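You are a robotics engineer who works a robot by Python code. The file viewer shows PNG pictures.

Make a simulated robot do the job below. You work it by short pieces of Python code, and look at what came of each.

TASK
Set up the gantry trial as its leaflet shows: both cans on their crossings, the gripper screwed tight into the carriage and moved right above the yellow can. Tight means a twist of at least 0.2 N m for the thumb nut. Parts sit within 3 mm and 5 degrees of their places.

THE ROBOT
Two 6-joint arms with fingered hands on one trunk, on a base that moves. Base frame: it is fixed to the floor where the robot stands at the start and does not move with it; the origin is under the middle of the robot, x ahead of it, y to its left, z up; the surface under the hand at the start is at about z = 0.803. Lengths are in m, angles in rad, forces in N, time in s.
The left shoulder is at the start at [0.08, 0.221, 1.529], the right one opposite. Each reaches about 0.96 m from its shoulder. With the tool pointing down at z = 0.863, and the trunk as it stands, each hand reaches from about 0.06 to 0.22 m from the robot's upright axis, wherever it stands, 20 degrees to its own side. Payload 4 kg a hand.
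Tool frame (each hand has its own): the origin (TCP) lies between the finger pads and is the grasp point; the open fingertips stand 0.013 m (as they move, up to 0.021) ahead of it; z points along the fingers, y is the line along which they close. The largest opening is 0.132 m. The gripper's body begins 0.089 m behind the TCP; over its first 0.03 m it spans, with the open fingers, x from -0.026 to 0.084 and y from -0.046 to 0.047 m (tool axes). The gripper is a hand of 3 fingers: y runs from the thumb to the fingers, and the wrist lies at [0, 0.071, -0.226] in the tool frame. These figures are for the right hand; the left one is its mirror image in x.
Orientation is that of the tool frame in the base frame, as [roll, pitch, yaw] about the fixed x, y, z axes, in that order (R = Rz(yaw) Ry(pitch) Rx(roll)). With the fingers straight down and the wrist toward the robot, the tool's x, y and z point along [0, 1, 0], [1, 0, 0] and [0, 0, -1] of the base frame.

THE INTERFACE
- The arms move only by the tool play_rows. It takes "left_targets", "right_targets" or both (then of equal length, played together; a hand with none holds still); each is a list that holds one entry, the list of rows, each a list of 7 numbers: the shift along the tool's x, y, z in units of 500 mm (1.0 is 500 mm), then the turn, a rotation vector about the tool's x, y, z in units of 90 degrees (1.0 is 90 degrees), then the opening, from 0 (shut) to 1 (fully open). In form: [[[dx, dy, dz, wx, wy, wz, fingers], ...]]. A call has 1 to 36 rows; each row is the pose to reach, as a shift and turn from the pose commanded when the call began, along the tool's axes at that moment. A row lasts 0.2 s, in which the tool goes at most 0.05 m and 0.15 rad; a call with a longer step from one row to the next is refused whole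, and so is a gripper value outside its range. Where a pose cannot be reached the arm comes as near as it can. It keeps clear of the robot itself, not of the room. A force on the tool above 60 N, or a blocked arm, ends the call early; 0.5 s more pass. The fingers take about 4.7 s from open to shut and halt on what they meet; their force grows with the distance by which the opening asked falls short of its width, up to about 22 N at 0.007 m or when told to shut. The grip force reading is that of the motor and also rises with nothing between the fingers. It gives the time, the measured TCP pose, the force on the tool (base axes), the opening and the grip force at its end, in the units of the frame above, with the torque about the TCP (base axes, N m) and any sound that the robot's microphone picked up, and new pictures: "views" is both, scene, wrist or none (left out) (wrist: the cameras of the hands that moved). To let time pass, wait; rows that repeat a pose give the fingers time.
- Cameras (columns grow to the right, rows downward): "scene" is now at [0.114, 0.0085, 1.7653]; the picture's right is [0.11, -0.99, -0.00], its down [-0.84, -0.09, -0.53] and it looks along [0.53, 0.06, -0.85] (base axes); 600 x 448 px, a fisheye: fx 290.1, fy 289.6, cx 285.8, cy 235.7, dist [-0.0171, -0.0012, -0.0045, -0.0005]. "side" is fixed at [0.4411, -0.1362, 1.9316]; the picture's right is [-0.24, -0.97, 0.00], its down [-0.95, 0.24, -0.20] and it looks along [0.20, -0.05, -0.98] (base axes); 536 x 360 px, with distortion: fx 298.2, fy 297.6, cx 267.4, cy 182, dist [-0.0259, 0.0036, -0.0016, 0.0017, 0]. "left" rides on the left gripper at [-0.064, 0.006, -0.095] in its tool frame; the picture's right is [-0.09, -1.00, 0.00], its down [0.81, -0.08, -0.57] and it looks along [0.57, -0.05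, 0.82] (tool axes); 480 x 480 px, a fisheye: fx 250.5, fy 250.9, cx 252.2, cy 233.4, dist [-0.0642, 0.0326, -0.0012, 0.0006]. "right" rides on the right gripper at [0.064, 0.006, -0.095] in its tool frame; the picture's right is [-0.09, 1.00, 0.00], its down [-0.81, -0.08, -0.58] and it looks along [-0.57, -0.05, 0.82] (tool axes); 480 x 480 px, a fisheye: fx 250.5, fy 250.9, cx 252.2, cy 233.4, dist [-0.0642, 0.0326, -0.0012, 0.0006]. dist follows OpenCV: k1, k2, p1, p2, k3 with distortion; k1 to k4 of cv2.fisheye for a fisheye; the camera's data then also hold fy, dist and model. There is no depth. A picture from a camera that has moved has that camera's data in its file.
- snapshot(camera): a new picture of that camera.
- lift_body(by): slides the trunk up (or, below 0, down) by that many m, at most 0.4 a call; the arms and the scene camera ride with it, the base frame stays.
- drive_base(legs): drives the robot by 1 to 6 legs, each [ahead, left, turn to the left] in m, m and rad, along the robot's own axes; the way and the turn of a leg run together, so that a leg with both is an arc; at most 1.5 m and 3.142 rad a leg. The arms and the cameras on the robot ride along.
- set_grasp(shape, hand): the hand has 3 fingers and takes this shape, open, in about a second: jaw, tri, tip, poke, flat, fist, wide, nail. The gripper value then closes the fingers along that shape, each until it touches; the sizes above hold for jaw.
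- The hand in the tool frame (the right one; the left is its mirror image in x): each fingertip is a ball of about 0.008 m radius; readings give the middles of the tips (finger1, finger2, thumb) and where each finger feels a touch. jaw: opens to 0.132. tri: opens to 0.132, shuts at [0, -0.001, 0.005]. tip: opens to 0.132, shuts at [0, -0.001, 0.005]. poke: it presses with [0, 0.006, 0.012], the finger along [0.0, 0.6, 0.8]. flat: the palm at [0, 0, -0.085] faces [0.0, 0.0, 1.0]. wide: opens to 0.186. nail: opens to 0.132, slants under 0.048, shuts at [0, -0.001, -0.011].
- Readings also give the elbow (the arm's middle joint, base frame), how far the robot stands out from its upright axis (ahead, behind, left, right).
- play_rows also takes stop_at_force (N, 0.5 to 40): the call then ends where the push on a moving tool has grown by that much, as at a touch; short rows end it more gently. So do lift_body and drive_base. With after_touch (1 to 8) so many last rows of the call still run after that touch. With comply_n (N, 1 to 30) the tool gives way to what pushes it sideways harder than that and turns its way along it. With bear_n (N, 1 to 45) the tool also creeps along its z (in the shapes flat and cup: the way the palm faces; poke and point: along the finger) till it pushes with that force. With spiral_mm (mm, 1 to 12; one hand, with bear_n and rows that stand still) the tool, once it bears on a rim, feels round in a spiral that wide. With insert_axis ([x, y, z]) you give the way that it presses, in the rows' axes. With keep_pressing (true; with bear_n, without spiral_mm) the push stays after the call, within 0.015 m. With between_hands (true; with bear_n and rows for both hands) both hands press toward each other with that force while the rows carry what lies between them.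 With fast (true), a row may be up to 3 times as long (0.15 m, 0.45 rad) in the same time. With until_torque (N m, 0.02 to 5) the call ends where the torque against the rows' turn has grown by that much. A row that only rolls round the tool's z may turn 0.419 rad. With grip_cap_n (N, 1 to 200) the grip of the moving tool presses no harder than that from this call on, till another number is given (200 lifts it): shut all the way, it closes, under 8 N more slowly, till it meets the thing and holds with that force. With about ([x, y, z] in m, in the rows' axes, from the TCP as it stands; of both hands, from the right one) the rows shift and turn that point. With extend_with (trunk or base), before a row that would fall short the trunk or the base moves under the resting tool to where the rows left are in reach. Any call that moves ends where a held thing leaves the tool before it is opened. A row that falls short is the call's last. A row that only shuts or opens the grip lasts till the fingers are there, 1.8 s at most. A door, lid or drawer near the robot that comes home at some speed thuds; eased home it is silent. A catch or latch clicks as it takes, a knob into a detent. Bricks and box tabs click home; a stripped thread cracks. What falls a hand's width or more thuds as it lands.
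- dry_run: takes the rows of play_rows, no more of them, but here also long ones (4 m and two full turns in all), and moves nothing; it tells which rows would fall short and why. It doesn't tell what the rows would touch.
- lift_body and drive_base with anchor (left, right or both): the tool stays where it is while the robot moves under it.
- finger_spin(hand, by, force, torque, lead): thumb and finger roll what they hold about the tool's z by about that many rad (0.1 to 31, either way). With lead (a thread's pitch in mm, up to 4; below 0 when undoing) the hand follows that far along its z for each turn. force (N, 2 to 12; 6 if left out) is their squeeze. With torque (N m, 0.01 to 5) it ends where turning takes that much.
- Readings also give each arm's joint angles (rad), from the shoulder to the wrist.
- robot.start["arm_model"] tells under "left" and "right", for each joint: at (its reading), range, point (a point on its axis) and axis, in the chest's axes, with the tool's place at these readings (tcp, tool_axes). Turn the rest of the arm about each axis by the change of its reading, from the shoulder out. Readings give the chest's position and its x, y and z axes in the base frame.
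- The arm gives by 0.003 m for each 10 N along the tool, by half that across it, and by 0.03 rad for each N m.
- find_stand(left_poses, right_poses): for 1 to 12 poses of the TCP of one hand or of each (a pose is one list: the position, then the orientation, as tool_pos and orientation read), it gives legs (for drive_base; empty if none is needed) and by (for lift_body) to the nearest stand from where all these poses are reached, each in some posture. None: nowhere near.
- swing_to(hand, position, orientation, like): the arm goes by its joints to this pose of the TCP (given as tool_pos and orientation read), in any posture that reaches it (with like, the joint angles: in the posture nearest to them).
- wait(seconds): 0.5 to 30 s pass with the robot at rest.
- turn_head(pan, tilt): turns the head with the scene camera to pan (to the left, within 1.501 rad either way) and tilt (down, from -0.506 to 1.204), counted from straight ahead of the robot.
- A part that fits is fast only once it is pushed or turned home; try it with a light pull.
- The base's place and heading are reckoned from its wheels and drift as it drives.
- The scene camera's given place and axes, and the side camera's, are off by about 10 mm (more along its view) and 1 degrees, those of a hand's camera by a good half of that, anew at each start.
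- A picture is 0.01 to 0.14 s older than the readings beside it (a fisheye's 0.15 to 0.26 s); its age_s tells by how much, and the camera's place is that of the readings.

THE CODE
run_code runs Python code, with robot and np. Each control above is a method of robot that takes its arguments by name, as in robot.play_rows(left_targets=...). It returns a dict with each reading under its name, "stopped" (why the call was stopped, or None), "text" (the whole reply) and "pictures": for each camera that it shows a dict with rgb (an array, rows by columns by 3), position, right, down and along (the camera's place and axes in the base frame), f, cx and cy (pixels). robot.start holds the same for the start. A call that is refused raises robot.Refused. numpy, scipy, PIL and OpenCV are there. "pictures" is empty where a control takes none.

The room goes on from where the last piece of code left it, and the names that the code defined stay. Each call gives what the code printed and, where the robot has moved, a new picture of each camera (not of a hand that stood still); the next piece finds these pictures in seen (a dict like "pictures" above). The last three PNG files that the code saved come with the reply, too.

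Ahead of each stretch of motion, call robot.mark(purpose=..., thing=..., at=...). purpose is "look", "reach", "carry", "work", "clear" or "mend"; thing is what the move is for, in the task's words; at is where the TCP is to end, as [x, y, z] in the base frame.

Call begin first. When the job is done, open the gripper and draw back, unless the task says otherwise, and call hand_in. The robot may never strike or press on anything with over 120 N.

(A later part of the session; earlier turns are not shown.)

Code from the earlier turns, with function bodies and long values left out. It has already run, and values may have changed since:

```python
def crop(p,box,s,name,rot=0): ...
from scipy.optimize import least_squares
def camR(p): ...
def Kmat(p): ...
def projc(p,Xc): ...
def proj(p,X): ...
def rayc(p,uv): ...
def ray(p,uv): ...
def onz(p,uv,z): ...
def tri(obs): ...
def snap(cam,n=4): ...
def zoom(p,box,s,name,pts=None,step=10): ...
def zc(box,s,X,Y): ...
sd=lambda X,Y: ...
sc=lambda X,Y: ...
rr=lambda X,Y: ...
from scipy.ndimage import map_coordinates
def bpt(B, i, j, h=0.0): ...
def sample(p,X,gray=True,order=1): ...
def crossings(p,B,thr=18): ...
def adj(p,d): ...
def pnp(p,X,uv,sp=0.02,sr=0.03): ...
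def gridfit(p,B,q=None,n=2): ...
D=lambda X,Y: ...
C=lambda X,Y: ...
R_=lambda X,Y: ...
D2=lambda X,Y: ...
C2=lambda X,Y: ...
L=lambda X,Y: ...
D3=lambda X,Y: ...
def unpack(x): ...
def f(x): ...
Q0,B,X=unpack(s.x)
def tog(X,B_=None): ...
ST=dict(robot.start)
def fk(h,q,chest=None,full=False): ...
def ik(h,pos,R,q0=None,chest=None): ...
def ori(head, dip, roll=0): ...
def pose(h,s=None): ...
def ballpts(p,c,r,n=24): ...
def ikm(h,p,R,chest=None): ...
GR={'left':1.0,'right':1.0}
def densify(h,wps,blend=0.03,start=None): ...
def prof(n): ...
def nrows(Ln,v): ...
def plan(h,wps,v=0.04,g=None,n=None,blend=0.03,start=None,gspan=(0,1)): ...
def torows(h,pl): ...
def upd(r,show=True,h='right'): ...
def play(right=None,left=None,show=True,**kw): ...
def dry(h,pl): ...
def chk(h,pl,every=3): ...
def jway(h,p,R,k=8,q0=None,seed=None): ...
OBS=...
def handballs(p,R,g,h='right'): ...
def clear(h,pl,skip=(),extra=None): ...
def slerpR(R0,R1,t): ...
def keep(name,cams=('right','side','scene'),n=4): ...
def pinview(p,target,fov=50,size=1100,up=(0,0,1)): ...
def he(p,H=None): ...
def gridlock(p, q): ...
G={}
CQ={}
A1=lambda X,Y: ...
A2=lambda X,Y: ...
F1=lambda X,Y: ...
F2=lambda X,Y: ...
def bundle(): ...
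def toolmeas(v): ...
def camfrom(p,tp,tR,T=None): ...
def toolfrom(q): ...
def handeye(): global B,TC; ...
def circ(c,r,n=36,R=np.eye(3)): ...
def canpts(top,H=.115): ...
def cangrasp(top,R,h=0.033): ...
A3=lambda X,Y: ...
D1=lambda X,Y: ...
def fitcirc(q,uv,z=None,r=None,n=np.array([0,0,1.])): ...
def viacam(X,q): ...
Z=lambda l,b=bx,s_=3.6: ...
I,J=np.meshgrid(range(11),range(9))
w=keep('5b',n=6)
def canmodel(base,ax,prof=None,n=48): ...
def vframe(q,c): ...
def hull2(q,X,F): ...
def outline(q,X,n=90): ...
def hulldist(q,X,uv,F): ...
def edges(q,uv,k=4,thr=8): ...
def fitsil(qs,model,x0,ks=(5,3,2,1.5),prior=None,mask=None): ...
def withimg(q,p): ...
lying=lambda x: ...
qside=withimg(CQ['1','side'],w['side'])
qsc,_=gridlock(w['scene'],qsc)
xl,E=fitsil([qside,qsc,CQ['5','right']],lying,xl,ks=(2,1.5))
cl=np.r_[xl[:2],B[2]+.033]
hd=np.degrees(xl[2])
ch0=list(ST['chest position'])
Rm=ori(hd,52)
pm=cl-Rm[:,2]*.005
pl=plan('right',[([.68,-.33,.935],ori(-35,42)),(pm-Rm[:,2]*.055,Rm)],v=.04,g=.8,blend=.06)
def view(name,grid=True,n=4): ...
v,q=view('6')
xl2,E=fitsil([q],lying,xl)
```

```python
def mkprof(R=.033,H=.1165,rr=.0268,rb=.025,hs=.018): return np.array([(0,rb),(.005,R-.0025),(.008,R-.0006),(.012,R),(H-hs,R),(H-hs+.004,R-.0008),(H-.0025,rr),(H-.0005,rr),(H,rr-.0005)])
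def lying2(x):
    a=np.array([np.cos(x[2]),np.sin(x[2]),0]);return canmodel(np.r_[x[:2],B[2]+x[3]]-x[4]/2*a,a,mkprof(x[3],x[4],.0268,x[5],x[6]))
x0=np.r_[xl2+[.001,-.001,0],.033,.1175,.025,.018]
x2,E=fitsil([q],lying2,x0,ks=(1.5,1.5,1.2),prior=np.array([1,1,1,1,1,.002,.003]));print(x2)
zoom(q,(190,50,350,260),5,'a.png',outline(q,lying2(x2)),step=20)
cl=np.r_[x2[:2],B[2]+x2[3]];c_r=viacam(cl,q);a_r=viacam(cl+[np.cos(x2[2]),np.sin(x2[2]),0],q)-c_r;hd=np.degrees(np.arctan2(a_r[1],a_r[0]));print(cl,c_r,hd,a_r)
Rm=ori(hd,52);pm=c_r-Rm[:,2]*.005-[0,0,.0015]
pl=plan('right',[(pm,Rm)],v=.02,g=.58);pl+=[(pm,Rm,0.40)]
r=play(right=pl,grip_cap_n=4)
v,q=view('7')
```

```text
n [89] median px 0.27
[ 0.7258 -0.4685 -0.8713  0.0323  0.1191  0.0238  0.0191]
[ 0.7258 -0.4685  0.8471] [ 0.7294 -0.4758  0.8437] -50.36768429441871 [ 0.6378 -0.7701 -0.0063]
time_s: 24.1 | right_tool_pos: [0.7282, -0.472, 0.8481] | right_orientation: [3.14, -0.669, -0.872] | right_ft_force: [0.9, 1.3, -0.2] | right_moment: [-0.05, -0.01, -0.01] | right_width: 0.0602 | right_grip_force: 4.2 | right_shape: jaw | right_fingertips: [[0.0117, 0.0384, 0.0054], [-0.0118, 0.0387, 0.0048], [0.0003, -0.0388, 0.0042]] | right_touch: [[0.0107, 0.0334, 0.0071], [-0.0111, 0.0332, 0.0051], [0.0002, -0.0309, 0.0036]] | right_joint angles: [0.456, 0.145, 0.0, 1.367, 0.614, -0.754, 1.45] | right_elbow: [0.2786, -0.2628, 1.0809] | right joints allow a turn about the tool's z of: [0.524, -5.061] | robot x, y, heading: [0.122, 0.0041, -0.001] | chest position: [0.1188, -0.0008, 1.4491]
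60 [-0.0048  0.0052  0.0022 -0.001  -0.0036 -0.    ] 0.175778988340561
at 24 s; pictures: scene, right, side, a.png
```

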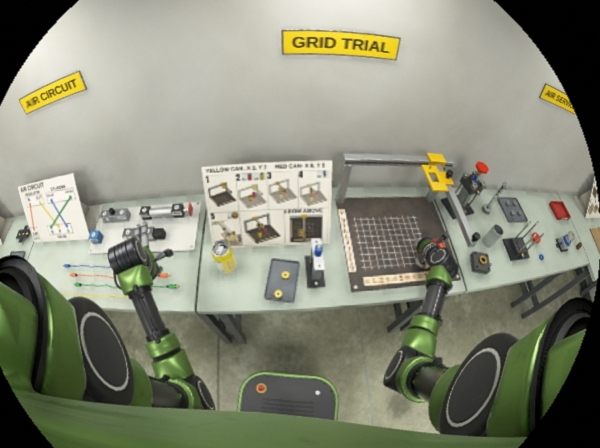

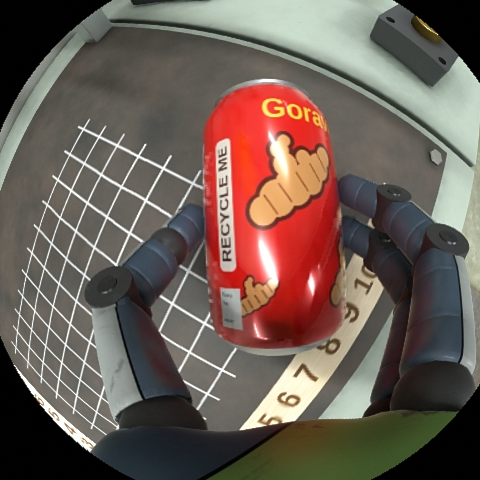

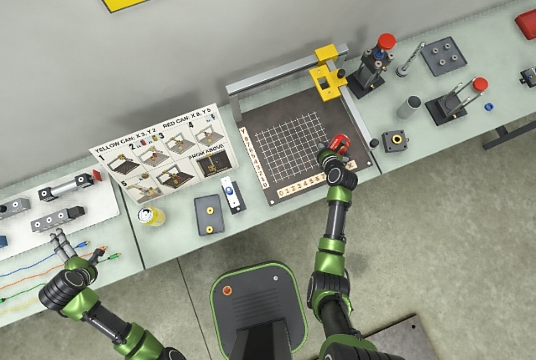

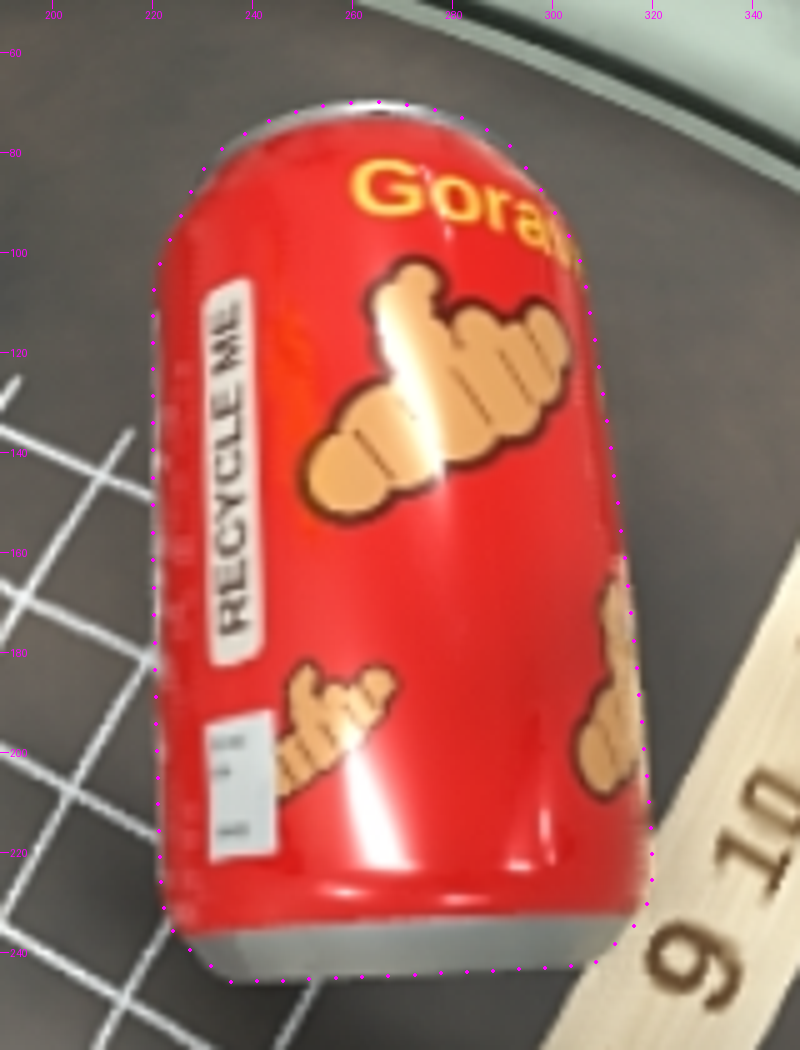

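```python
CR,CH=.0323,.119;PROF=mkprof(CR,CH,.0265,.0238,.019)
def fitcan(q,c0,a0,ks=(6,3,2,1.5),prior=None):
    a0=a0/np.linalg.norm(a0);u=np.cross(a0,[.3,.5,.1]);u/=np.linalg.norm(u);w_=np.cross(a0,u)
    def ax(x): a=a0+x[3]*u+x[4]*w_;return a/np.linalg.norm(a)
    m=lambda x:canmodel(x[:3]-CH/2*ax(x),ax(x))
    x,E=fitsil(q if isinstance(q,list) else [q],m,np.r_[c0,0,0],ks=ks,prior=prior);return x[:3],ax(x),m(x)
def inhand(q,c,a):
    tp,tR=toolfrom(q);cT=tR.T@(c-tp);aT=tR.T@a;n=np.cross(aT,[0,1,0]);n*=np.sign(n[2])
    print('centre in tool',cT*1000,'axis',aT,'beyond the tips (mm)',round((cT-[0,0,.0047])@n*1000,2));return cT,aT
c7,a7,m=fitcan(q,cl,np.array([np.cos(x2[2]),np.sin(x2[2]),0]));print(tog(c7),a7);cT,aT=inhand(q,c7,a7)
zoom(q,(160,50,400,380),3,'a.png',outline(q,m),step=20)
p7,R7=pose('right');d=bpt(B,3.0,1.8,CR)-np.r_[c7[:2],B[2]+CR]
robot.mark(purpose='mend',thing='red can',at=(p7+d).tolist())
pl=plan('right',[(p7+[0,0,.010]+d*.04,R7),(p7+d+[0,0,.010],R7)],v=.026,blend=.015)
r=play(right=pl)
v,q=view('8');tp,tR=toolfrom(q)
c8,a8,m=fitcan(q,tp+tR@cT,tR@aT);print(tog(c8),a8);cT8,aT8=inhand(q,c8,a8)
zoom(q,(160,50,400,380),3,'b.png',outline(q,m),step=20)
```

```text
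n [85] median px 0.39
[251.5187  19.2083  32.8223] [ 0.6428 -0.766  -0.0046]
centre in tool [0.3035 0.1691 4.0563] axis [ 0.7801 -0.0008  0.6256] beyond the tips (mm) -0.69
time_s: 26.6 | right_tool_pos: [0.7304, -0.2933, 0.8574] | right_orientation: [3.14, -0.669, -0.872] | right_ft_force: [0.8, 0.4, -0.2] | right_moment: [0.0, -0.01, 0.02] | right_width: 0.0601 | right_grip_force: 4.5 | right_shape: jaw | right_fingertips: [[0.0118, 0.038, 0.0048], [-0.0118, 0.0387, 0.0048], [-0.0001, -0.0391, 0.0043]] | right_touch: [[0.0103, 0.0317, 0.0066], [-0.0112, 0.0322, 0.005], [0.0002, -0.0304, 0.0047]] | right_joint angles: [0.028, 0.026, 0.0, 1.539, 0.117, -0.644, 2.107] | right_elbow: [0.2412, -0.2229, 1.0719] | right joints allow a turn about the tool's z of: [0.349, -5.585] | robot x, y, heading: [0.122, 0.0041, -0.001] | chest position: [0.1181, 0.0, 1.4494]
62 [-0.0055 -0.0001  0.0022 -0.0021 -0.0032  0.0001] 0.1839578201726322
n [88] median px 0.29
[80.5467 44.9281 42.8068] [ 0.6449 -0.7642 -0.0139]
centre in tool [ 0.3845 -0.1621  3.9702] axis [ 0.7732 -0.0041  0.6341] beyond the tips (mm) -0.81
at 27 s; pictures: scene, right, side, a.png, b.png
```

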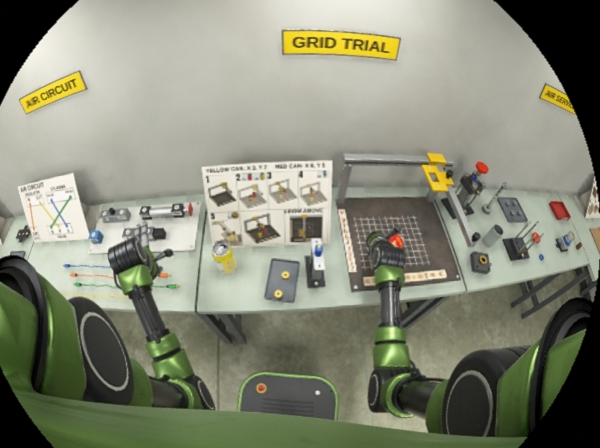

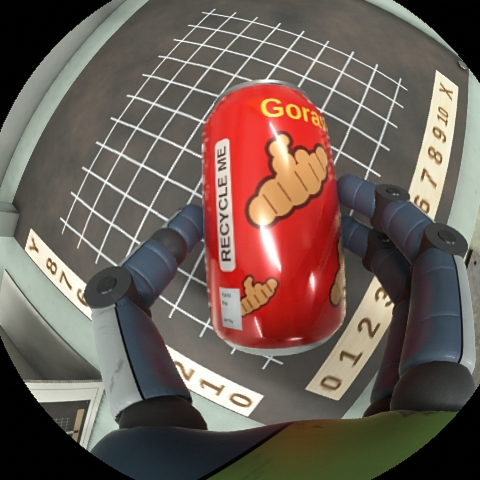

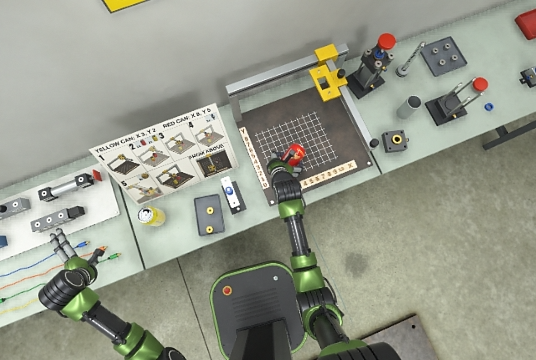

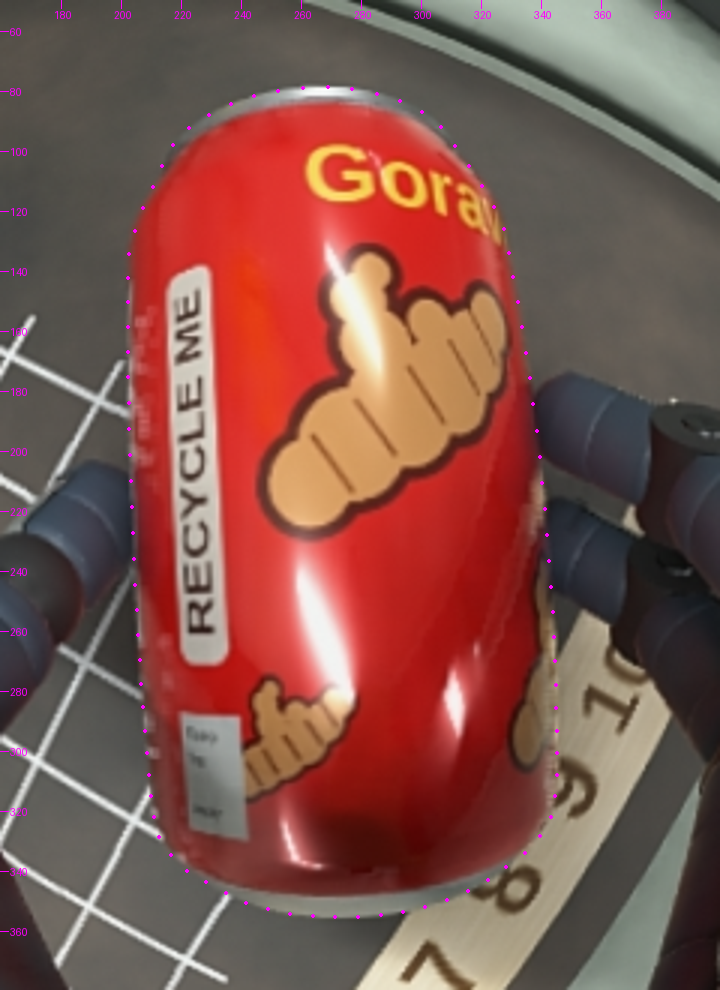

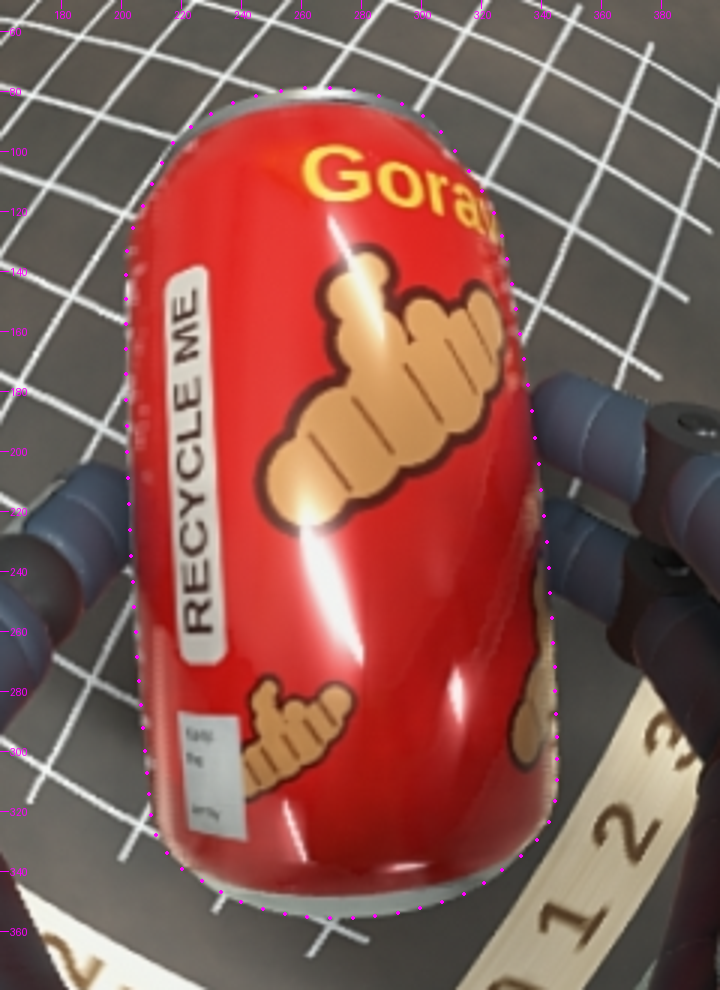

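```python
p8,R8=pose('right');pd=p8-[0,0,.0105];tipc=pd+R8[:,2]*.0047
hd=np.degrees(np.arctan2(*(R8@aT8)[[1,0]]));print(hd)
pl=plan('right',[(pd,R8)],v=.005);pl+=[(pd,R8,.57)]
GR['right']=.57
arc=[(tipc-ori(hd,d_)[:,2]*.0047+[0,0,.004*(d_-52)/58],ori(hd,d_)) for d_ in (66,81,96,110)]
pl2=plan('right',arc,v=.04,start=(pd,R8),blend=0)
clear('right',pl+pl2)
robot.mark(purpose='mend',thing='red can',at=arc[-1][0].tolist())
r=play(right=pl+pl2)
v,q=view('9')
c9,a9,m=fitcan(q,np.r_[c8[:2],B[2]+CR],a8*[1,1,0],ks=(10,6,3,2,1.5));print(tog(c9),a9);cT,aT=inhand(q,c9,a9)
zoom(q,(160,50,400,380),3,'b.png',outline(q,m),step=20)
```

```text
-49.78704891220816
right 16 rows; ik 0.0 [ 0.32  0.57  0.    0.84  0.78 -1.35  2.09] [('table', (12, 4, 4)), ('arm', (44, 15, 19)), ('carr', (48, 15, 19)), ('knobX', (63, 15, 19)), ('stand', (109, 3, 19))]
time_s: 31.0 | right_tool_pos: [0.7335, -0.2988, 0.8529] | right_orientation: [-3.135, 0.352, -0.871] | right_ft_force: [0.7, 0.5, 0.2] | right_moment: [0.0, 0.0, 0.0] | right_width: 0.0738 | right_grip_force: 0.0 | right_shape: jaw | right_fingertips: [[0.0123, 0.0446, 0.0046], [-0.0125, 0.0448, 0.0044], [0.0, -0.0465, 0.0048]] | right_joint angles: [0.332, 0.541, 0.0, 0.901, 0.782, -1.37, 2.103] | right_elbow: [0.4094, -0.2951, 1.145] | right joints allow a turn about the tool's z of: [0.698, -0.524] | robot x, y, heading: [0.122, 0.0041, -0.001] | chest position: [0.1189, -0.0016, 1.4492]
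31 [-0.0072  0.0073  0.003  -0.0073 -0.007  -0.0011] 0.215792487825836
n [87] median px 0.34
[76.852  46.6091 31.41  ] [ 0.6437 -0.7652 -0.0048]
centre in tool [ 4.1355 -1.4436  9.0838] axis [ 0.944  -0.0016 -0.3299] beyond the tips (mm) 5.5
at 31 s; pictures: scene, right, side, b.png
```

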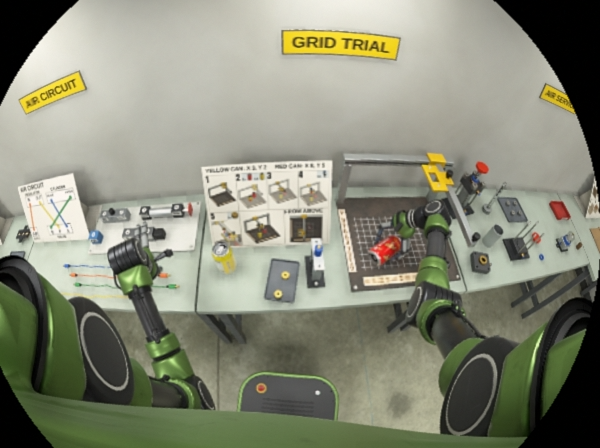

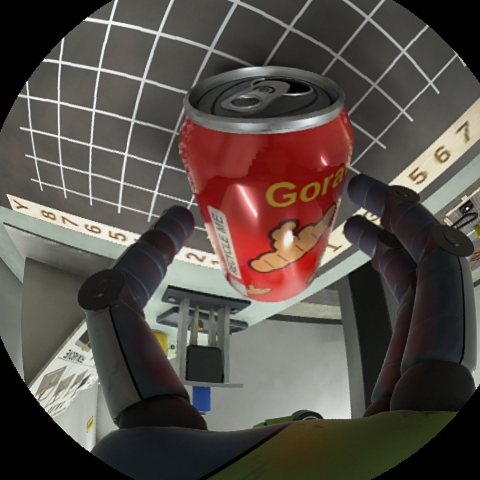

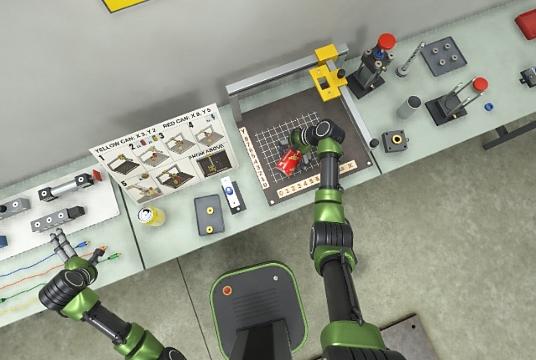

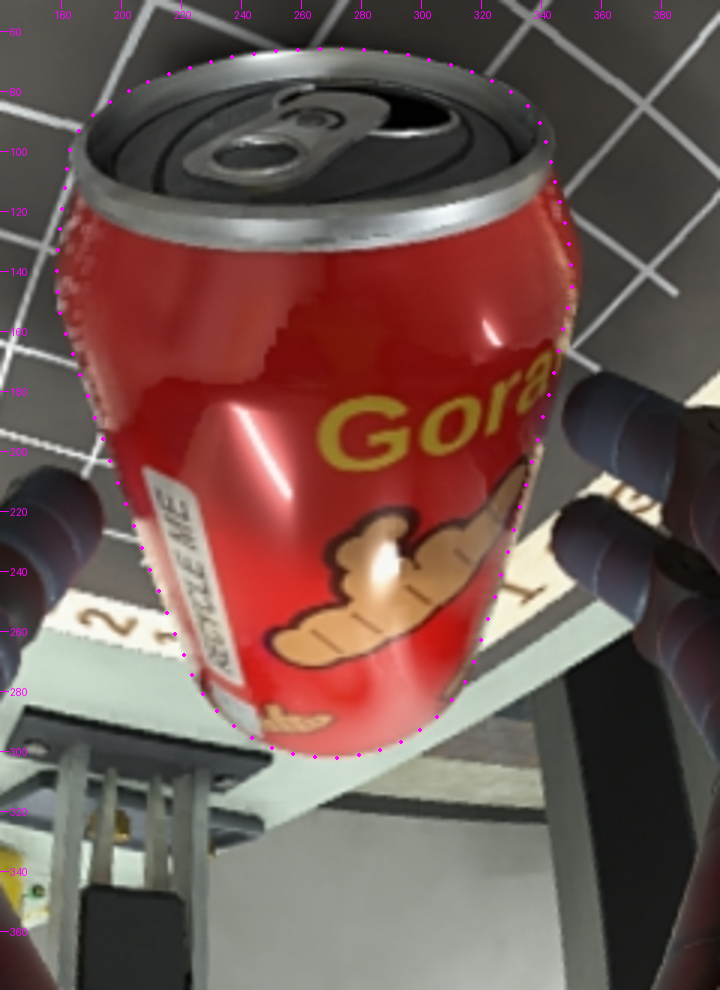

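```python
p9,R9=pose('right');n_=np.cross(aT,[0,1,0]);n_*=np.sign(n_[2])
dT=n_*.0065+np.array([0,-.0014,0])+aT*.011
pm=p9+R9@dT
r=play(right=plan('right',[(pm,R9)],v=.01)+[(pm,R9,.40)],grip_cap_n=4)
v,q=view('10');tp,tR=toolfrom(q)
c,a,m=fitcan(q,c9,a9,ks=(5,3,2,1.5));print(tog(c),a);cT,aT=inhand(q,c,a)
zoom(q,(150,50,390,380),3,'b.png',outline(q,m),step=20)
```

```text
time_s: 33.0 | right_tool_pos: [0.7418, -0.3055, 0.8467] | right_orientation: [-3.135, 0.352, -0.871] | right_ft_force: [0.4, 0.4, 0.2] | right_moment: [0.03, -0.01, -0.01] | right_width: 0.06 | right_grip_force: 3.9 | right_shape: jaw | right_fingertips: [[0.012, 0.0397, 0.0047], [-0.0125, 0.0395, 0.0051], [-0.0001, -0.0378, 0.0041]] | right_touch: [[0.0126, 0.0333, 0.0052], [-0.0114, 0.0323, 0.0048], [0.0002, -0.0306, 0.004]] | right_joint angles: [0.339, 0.593, 0.0, 0.791, 0.792, -1.333, 2.056] | right_elbow: [0.4259, -0.3007, 1.162] | right joints allow a turn about the tool's z of: [0.698, -0.349] | robot x, y, heading: [0.122, 0.0041, -0.001] | chest position: [0.119, -0.0016, 1.4492]
33 [-0.0069  0.0062  0.0029 -0.0018 -0.0028  0.0008] 0.2274080195924741
n [88] median px 0.42
[76.8645 46.7743 31.9542] [ 0.6393 -0.769   0.0064]
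centre in tool [-8.5224 -0.2361  6.0089] axis [ 0.9381  0.0045 -0.3464] beyond the tips (mm) -1.72
at 33 s; pictures: scene, right, side, b.png
```

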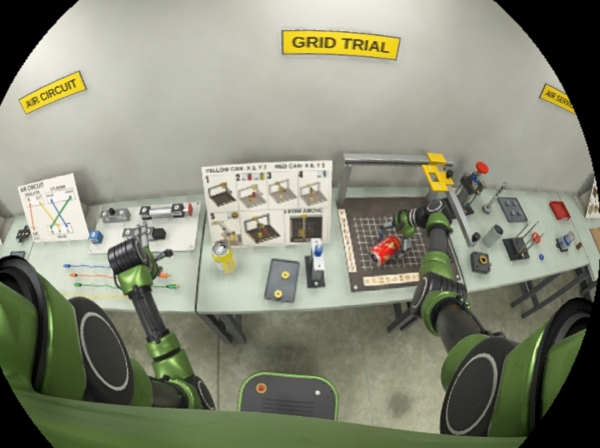

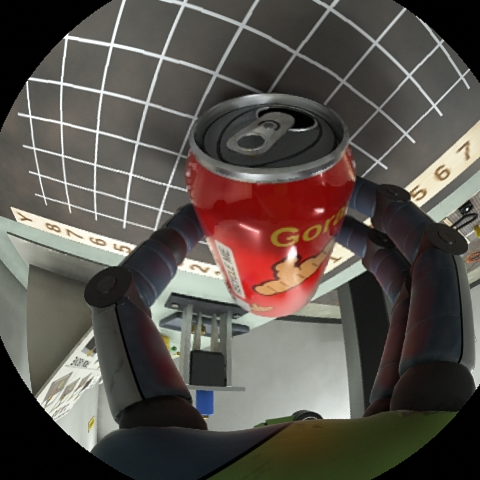

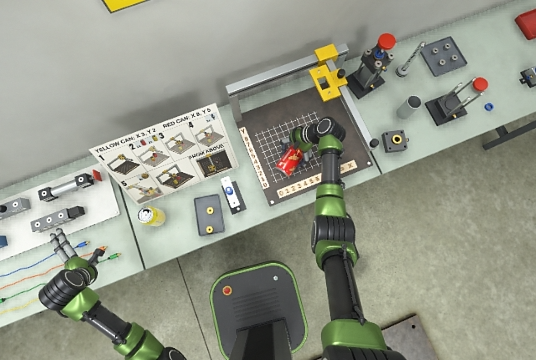

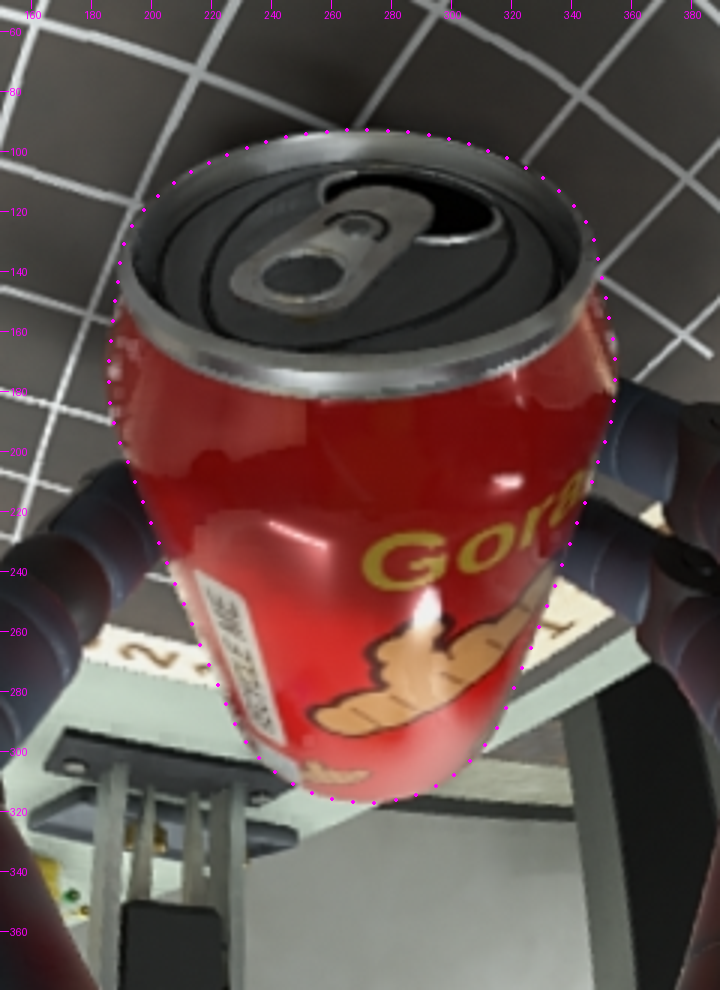

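```python
off=pose('right')[0]-toolfrom(q)[0];print(off)
def held(X,Y,Hh,h_,d_): R=ori(h_,d_);return (bpt(B,X/25,Y/25,Hh/1000)+off-R@cT,R)
wp=[held(77,47,46,-50,107),held(82,52,72,-42,82),held(110,72,82,-30,55),held(160,102,80,-22,32),held(200,125,71,-20,20.3)]
pl=plan('right',wp,v=.036,blend=.02)
print([round((canmodel(p_-off+R@(cT-aT*CH/2),R@aT)[:,2].min()-B[2])*1000) for p_,R,_ in pl])
clear('right',pl);t_=robot.dry_run(right_targets=[torows('right',pl)])['text'];print(t_);chk('right',pl,4)
if 'every row' in t_:
    robot.mark(purpose='mend',thing='red can',at=wp[-1][0].tolist())
    r=play(right=pl)
    v,q=view('11');tp,tR=toolfrom(q)
    c,a,m=fitcan(q,tp+tR@cT,tR@aT);print(tog(c),a,'base',tog(c-a*CH/2));cT,aT=inhand(q,c,a)
    zoom(q,(150,50,390,380),3,'b.png',outline(q,m),step=20)
```

```text
[ 0.0071 -0.0057 -0.0028]
[5, 11, 13, 15, 17, 19, 19, 18, 18, 19, 19, 18, 17, 16, 16, 14, 12, 11]
right 18 rows; ik 0.0 [ 0.41  0.24  0.    1.07  1.45 -0.76  0.14] [('table', (22, 0, 0)), ('arm', (39, 0, 19)), ('carr', (44, 0, 19)), ('knobX', (60, 0, 19)), ('knobY', (119, 0, 19))]
every row is in reach
right fingertips at the last pose, as now bent (base frame): [[0.822, -0.448, 0.903], [0.814, -0.445, 0.88], [0.844, -0.374, 0.891]]
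0 [ 0.742 -0.305  0.854] [ 0.33  0.58  0.    0.83  0.77 -1.33  2.08] 0.0 wrist [ 0.733 -0.406  1.068] elbow [ 0.42 -0.3   1.16]
4 [ 0.746 -0.307  0.884] [ 0.26  0.36  0.    1.31  0.61 -1.31  2.01] 0.0 wrist [ 0.69  -0.353  1.109] elbow [ 0.36 -0.27  1.11]
8 [ 0.76  -0.321  0.899] [ 0.23  0.21  0.    1.5   0.57 -1.13  1.7 ] 0.0 wrist [ 0.641 -0.327  1.103] elbow [ 0.31 -0.25  1.09]
12 [ 0.786 -0.352  0.903] [ 0.29  0.13  0.    1.47  0.79 -0.87  1.13] 0.0 wrist [ 0.605 -0.345  1.056] elbow [ 0.28 -0.25  1.08]
16 [ 0.824 -0.403  0.894] [ 0.4   0.22  0.    1.12  1.38 -0.76  0.23] 0.0 wrist [ 0.603 -0.397  0.979] elbow [ 0.3  -0.27  1.09]
17 [ 0.828 -0.408  0.893] [ 0.41  0.24  0.    1.07  1.45 -0.76  0.14] 0.0 wrist [ 0.604 -0.402  0.971] elbow [ 0.31 -0.27  1.09]
time_s: 37.1 | right_tool_pos: [0.8268, -0.4092, 0.8933] | right_orientation: [3.135, -1.22, -0.343] | right_ft_force: [0.1, 0.2, 0.5] | right_moment: [-0.01, 0.03, 0.04] | right_width: 0.0601 | right_grip_force: 3.9 | right_shape: jaw | right_fingertips: [[0.012, 0.0397, 0.0047], [-0.0125, 0.0395, 0.0051], [-0.0001, -0.0378, 0.0041]] | right_touch: [[0.0117, 0.032, 0.005], [-0.0115, 0.0322, 0.0051], [0.0005, -0.031, 0.004]] | right_joint angles: [0.421, 0.23, 0.0, 1.091, 1.44, -0.771, 0.143] | right_elbow: [0.3087, -0.2725, 1.0929] | right joints allow a turn about the tool's z of: [1.222, -4.538] | robot x, y, heading: [0.122, 0.0041, -0.001] | chest position: [0.1184, 0.0001, 1.4477]
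31 [-0.0038  0.0055  0.0029  0.005   0.0033  0.0004] 0.1847242294585658
n [84] median px 0.4
[201.3062 126.1877  71.2599] [0.0043 0.0037 1.    ] base [201.4877 125.9043  11.7609]
centre in tool [-8.5429  0.3499  5.43  ] axis [ 0.9382 -0.0046 -0.3462] beyond the tips (mm) -2.27
at 37 s; pictures: scene, right, side, b.png
```

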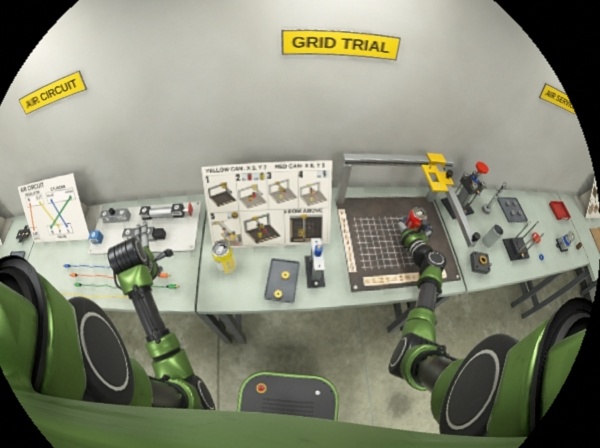

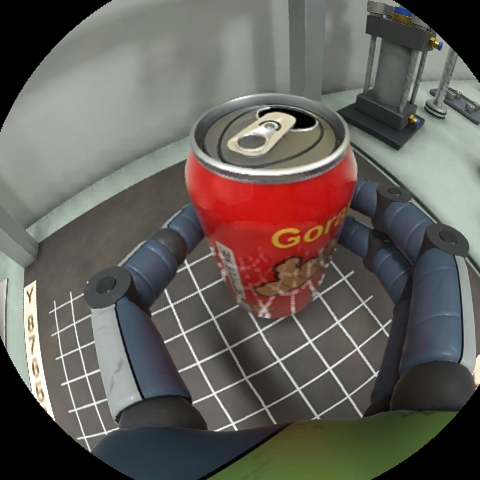

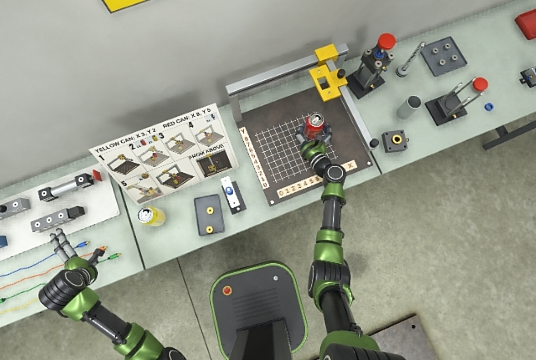

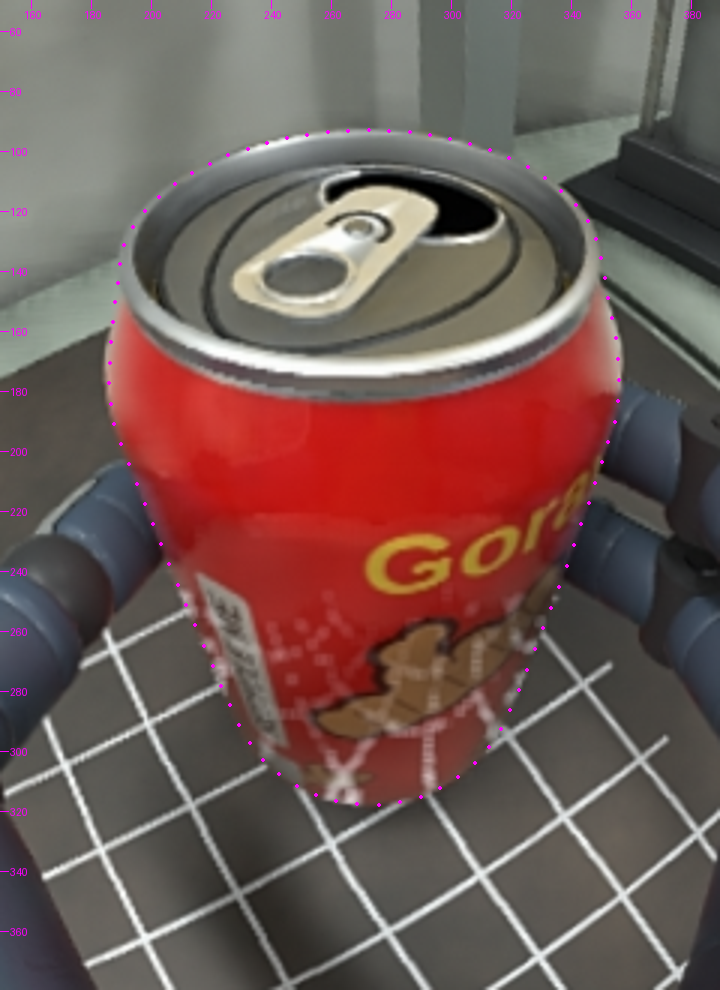

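```python
def gvec(dx,dy,dz): return bpt(B,dx/25,dy/25,dz/1000)-B[:3]
p_,R_=pose('right');pd=p_+gvec(-1.4,-1.0,-12.3)
robot.mark(purpose='carry',thing='red can',at=pd.tolist())
r=play(right=plan('right',[(pd,R_)],v=.005))
v,q=view('12');tp,tR=toolfrom(q)
c,a,m=fitcan(q,tp+tR@cT,tR@aT,ks=(3,2,1.5));print(tog(c),a,'base',tog(c-a*CH/2));cT,aT=inhand(q,c,a)
standing=lambda x:canmodel(bpt(B,x[0]/.025,x[1]/.025),np.array([0,0,1.]))
print(fitsil([q],standing,[.2,.125],ks=(3,2,1.5))[0]*1000)
```

```text
time_s: 38.2 | right_tool_pos: [0.8261, -0.4067, 0.8815] | right_orientation: [3.132, -1.218, -0.342] | right_ft_force: [-0.8, -0.5, 2.4] | right_moment: [0.0, 0.01, -0.01] | right_width: 0.0601 | right_grip_force: 4.3 | right_shape: jaw | right_fingertips: [[0.012, 0.0397, 0.0047], [-0.0125, 0.0395, 0.0051], [-0.0001, -0.0378, 0.0041]] | right_touch: [[0.0122, 0.0331, 0.0051], [-0.0108, 0.0329, 0.0052], [-0.0006, -0.0307, 0.0045]] | right_joint angles: [0.417, 0.243, 0.0, 1.037, 1.484, -0.764, 0.084] | right_elbow: [0.3116, -0.2713, 1.091] | right joints allow a turn about the tool's z of: [1.047, -4.538] | robot x, y, heading: [0.122, 0.0041, -0.002] | chest position: [0.1182, 0.0002, 1.4478]
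30 [-0.0037  0.0045  0.0032  0.0015 -0.0012  0.0038] 0.20952030759279608
n [83] median px 0.35
[200.8408 126.1153  60.8234] [0.0009 0.0047 1.    ] base [201.1126 126.0206   1.3241]
centre in tool [-8.5383  0.2426  5.3332] axis [ 0.9386 -0.0031 -0.345 ] beyond the tips (mm) -2.35
n [80] median px 0.4
[200.8844 126.3443]
at 38 s; pictures: scene, right, side
```

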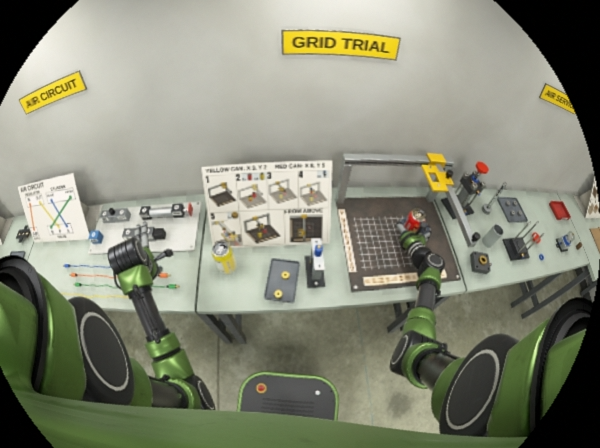

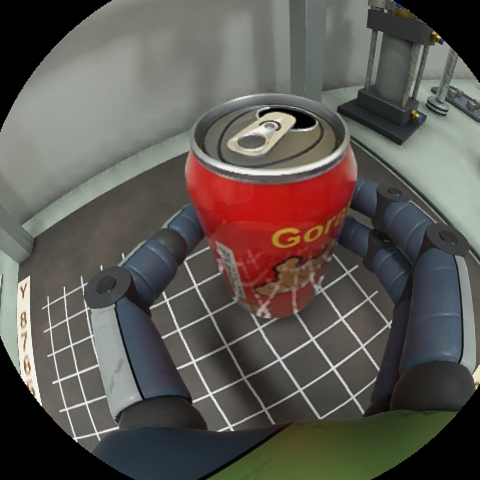

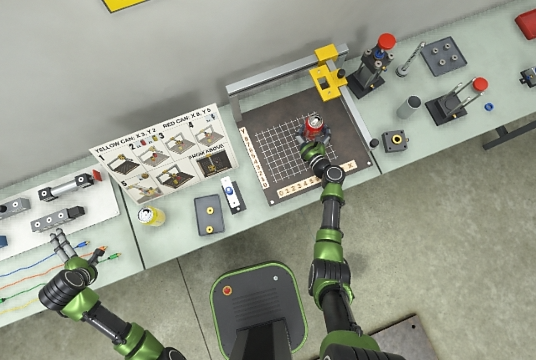

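```python
CR,CH=.0325,.120;PROF=mkprof(CR,CH,.0267,.024,.019)
print(fitsil([q],standing,[.2,.125],ks=(3,2,1.5))[0]*1000)
p_,R_=pose('right');pd=p_+gvec(-1.2,-1.7,0.5)
r=play(right=[(pd+[0,0,.0005],R_,.40),(pd,R_,.40)])
v,q=view('13');tp,tR=toolfrom(q)
c,a,m=fitcan(q,tp+tR@cT,tR@aT,ks=(3,2,1.5));print(tog(c),a,'base',tog(c-a*CH/2));cT,aT=inhand(q,c,a)
print(fitsil([q],standing,[.2,.125],ks=(3,2,1.5))[0]*1000)
```

```text
n [83] median px 0.33
[201.0389 126.6163]
time_s: 38.8 | right_tool_pos: [0.8259, -0.4061, 0.8812] | right_orientation: [3.131, -1.219, -0.338] | right_ft_force: [0.4, 0.6, 0.2] | right_moment: [-0.03, -0.02, 0.01] | right_width: 0.0601 | right_grip_force: 3.9 | right_shape: jaw | right_fingertips: [[0.012, 0.0397, 0.0047], [-0.0125, 0.0395, 0.0051], [-0.0001, -0.0378, 0.0041]] | right_touch: [[0.0118, 0.0327, 0.0049], [-0.0103, 0.0324, 0.0049], [0.0, -0.0308, 0.0041]] | right_joint angles: [0.414, 0.236, 0.0, 1.049, 1.478, -0.763, 0.094] | right_elbow: [0.3074, -0.2732, 1.0924] | right joints allow a turn about the tool's z of: [1.047, -4.538] | robot x, y, heading: [0.122, 0.0041, -0.001] | chest position: [0.1182, 0.0002, 1.4477]
29 [-0.0047  0.0034  0.0033  0.0014 -0.0032  0.0018] 0.19477714205764057
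n [84] median px 0.27
[200.3963 126.0525  59.6197] [-0.0101  0.0087  0.9999] base [200.9976 126.5781  -0.375 ]
centre in tool [-8.6045  0.5291  6.156 ] axis [ 0.9351 -0.003  -0.3545] beyond the tips (mm) -1.69
n [81] median px 0.49
[200.0358 125.7125]
at 39 s; pictures: scene, side
```

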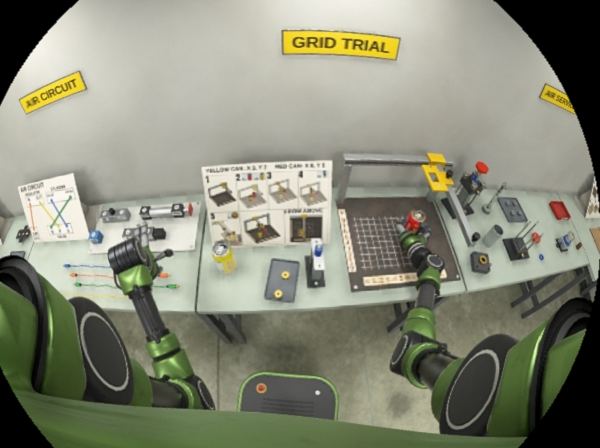

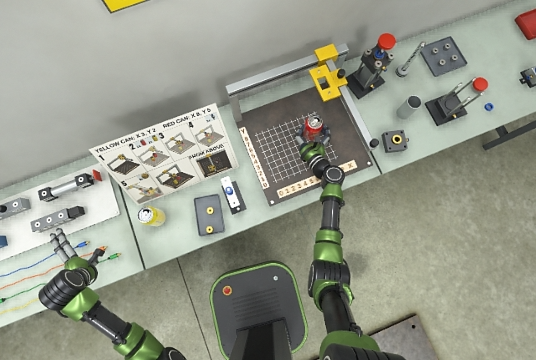

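```python
def linefit(q,n=3,pr=True):
    g=q['rgb'].astype(float).min(2);t=np.linspace(-.22,.22,45)
    S=[(0,i,u) for i in range(11) for u in (np.arange(-1,9)[:,None]+[.2,.35,.5,.65,.8]).ravel() if -.25<u<8.25]+[(1,j,u) for j in range(9) for u in (np.arange(-1,11)[:,None]+[.2,.35,.5,.65,.8]).ravel() if -.25<u<10.25]
    S=np.array(S);ax=S[:,0].astype(int)
    def P3(a,u): return bpt(B,np.where(ax.reshape((-1,)+(1,)*(a.ndim-1))==0,a,u),np.where(ax.reshape((-1,)+(1,)*(a.ndim-1))==0,u,a))
    for it in range(n):
        a=S[:,1,None,None]+t[None,:,None]+np.zeros(5);u=S[:,2,None,None]+np.linspace(-.06,.06,5)+0*a
        uv=proj(q,P3(a,u).reshape(-1,3));prf=map_coordinates(g,[uv[:,1],uv[:,0]],order=1).reshape(a.shape).mean(2)
        l,h_=prf[:,:6].mean(1),prf[:,-6:].mean(1);bg=l[:,None]+(h_-l)[:,None]*np.linspace(0,1,45);d=prf-bg;hi=d.max(1)
        w_=np.clip(d-.25*hi[:,None],0,None)+1e-9;c=(w_*t).sum(1)/w_.sum(1);sd_=np.sqrt((w_*(t-c[:,None])**2).sum(1)/w_.sum(1))
        ok=(hi>30)&(abs(l-h_)<12)&(l>25)&(l<135)&(sd_<.075)&(abs(c)<(.12 if it==0 else .04))
        UV=proj(q,P3(S[:,1]+c,S[:,2]))[ok];sc_=np.linalg.norm(proj(q,P3(S[:,1]+c+.04,S[:,2]))[ok]-UV,axis=1);rc=rayc(q,UV);Sk=S[ok]
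        def f(x):
            qq=adj(q,x);r=rc@camR(qq).T;X=qq['position']+r*((B[2]-qq['position'][2])/r[:,2])[:,None];Gq=tog(X)
            return np.r_[(Gq[np.arange(len(Sk)),Sk[:,0].astype(int)]-Sk[:,1]*25)*sc_,x*2]
        s_=least_squares(f,np.zeros(6),loss='cauchy',f_scale=.2,x_scale=.01);q=adj(q,s_.x)
    if pr: print('lines',ok.sum(),'median px',np.median(abs(s_.fun)).round(3))
    return q
for k in ('11','12','13'):
    q=CQ[k,'right']=linefit(CQ[k,'right']);tp,tR=toolfrom(q)
    c,a,m=fitcan(q,tp+tR@cT,tR@aT,ks=(3,2,1.5));print(k,tog(tp),tog(c),a,'base',tog(c-a*CH/2))
zoom(q,(200,230,340,340),8,'a.png',np.vstack([outline(q,standing([.2,.125]),200),proj(q,bpt(B,I.ravel(),J.ravel()))]))
```

```text
lines 343 median px 0.141
n [84] median px 0.42
11 [199.9906 124.54    81.1939] [201.557  126.6428  70.4973] [0.0045 0.0048 1.    ] base [201.8017 126.3349  10.4986]
lines 333 median px 0.14
n [83] median px 0.34
12 [199.5448 124.395   70.7556] [201.0151 126.5099  60.1155] [-0.0001  0.0065  1.    ] base [201.4045 126.4622   0.1168]
lines 332 median px 0.135
n [85] median px 0.29
13 [198.4869 123.7903  69.8988] [200.2809 126.0392  59.7117] [-0.0105  0.0095  0.9999] base [200.9341 126.5853  -0.2822]
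at 39 s; pictures: a.png
```

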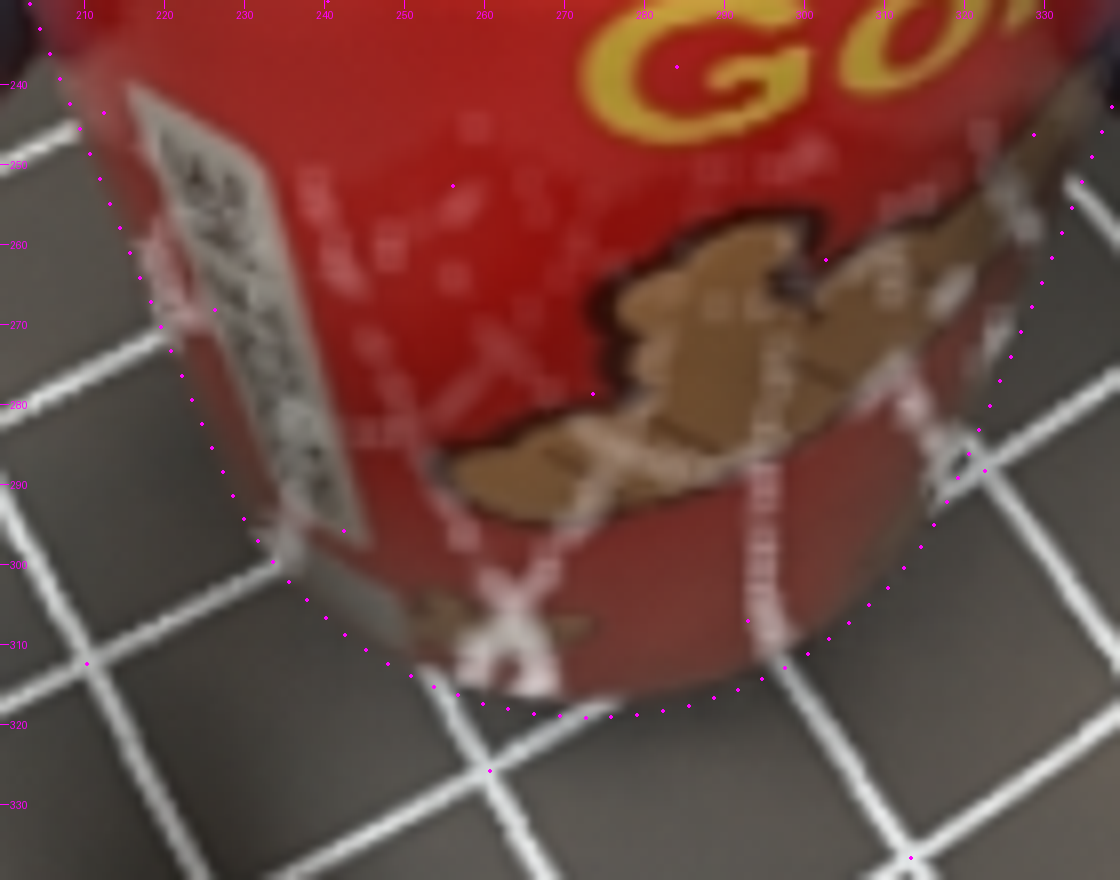

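```python
def view(name,grid=True,n=4):
    v=keep(name,n=n);q=camfrom(v['right'],*toolmeas(v))
    if grid:
        q,c=gridlock(q,q);q=linefit(q);CQ[name,'right']=q;G[name,'right']=c
    return v,q
p_,R_=pose('right');pd=p_+gvec(-0.8,-1.5,0.3)
r=play(right=[(p_+gvec(-.2,-.3,2.5),R_,.40),(pd+[0,0,.0022],R_,.40),(pd,R_,.40)])
v,q=view('14');tp,tR=toolfrom(q)
c,a,m=fitcan(q,tp+tR@cT,tR@aT,ks=(3,2,1.5));print(tog(tp),tog(c),a,'base',tog(c-a*CH/2));cT,aT=inhand(q,c,a)
```

```text
time_s: 39.8 | right_tool_pos: [0.8218, -0.4045, 0.8814] | right_orientation: [3.131, -1.219, -0.338] | right_ft_force: [-0.6, 0.2, 0.0] | right_moment: [-0.01, -0.02, 0.02] | right_width: 0.0601 | right_grip_force: 3.8 | right_shape: jaw | right_fingertips: [[0.012, 0.0397, 0.0047], [-0.0125, 0.0395, 0.0051], [-0.0001, -0.0378, 0.0041]] | right_touch: [[0.0128, 0.0335, 0.0054], [-0.0126, 0.0329, 0.0045], [-0.0003, -0.0312, 0.0039]] | right_joint angles: [0.415, 0.225, 0.0, 1.065, 1.473, -0.764, 0.099] | right_elbow: [0.3068, -0.2695, 1.0915] | right joints allow a turn about the tool's z of: [1.047, -4.538] | robot x, y, heading: [0.122, 0.0041, -0.001] | chest position: [0.1184, 0.0001, 1.4477]
29 [-0.0032  0.0051  0.0046  0.0018  0.0001  0.0018] 0.19807289937126882
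lines 325 median px 0.131
n [83] median px 0.33
[196.149  121.3246  71.561 ] [197.8586 123.2949  60.9628] [0.0004 0.0084 1.    ] base [198.3551 123.2011   0.965 ]
centre in tool [-9.0748  0.5627  6.0379] axis [ 0.9379 -0.0054 -0.3469] beyond the tips (mm) -1.89
at 40 s; pictures: scene, side
```

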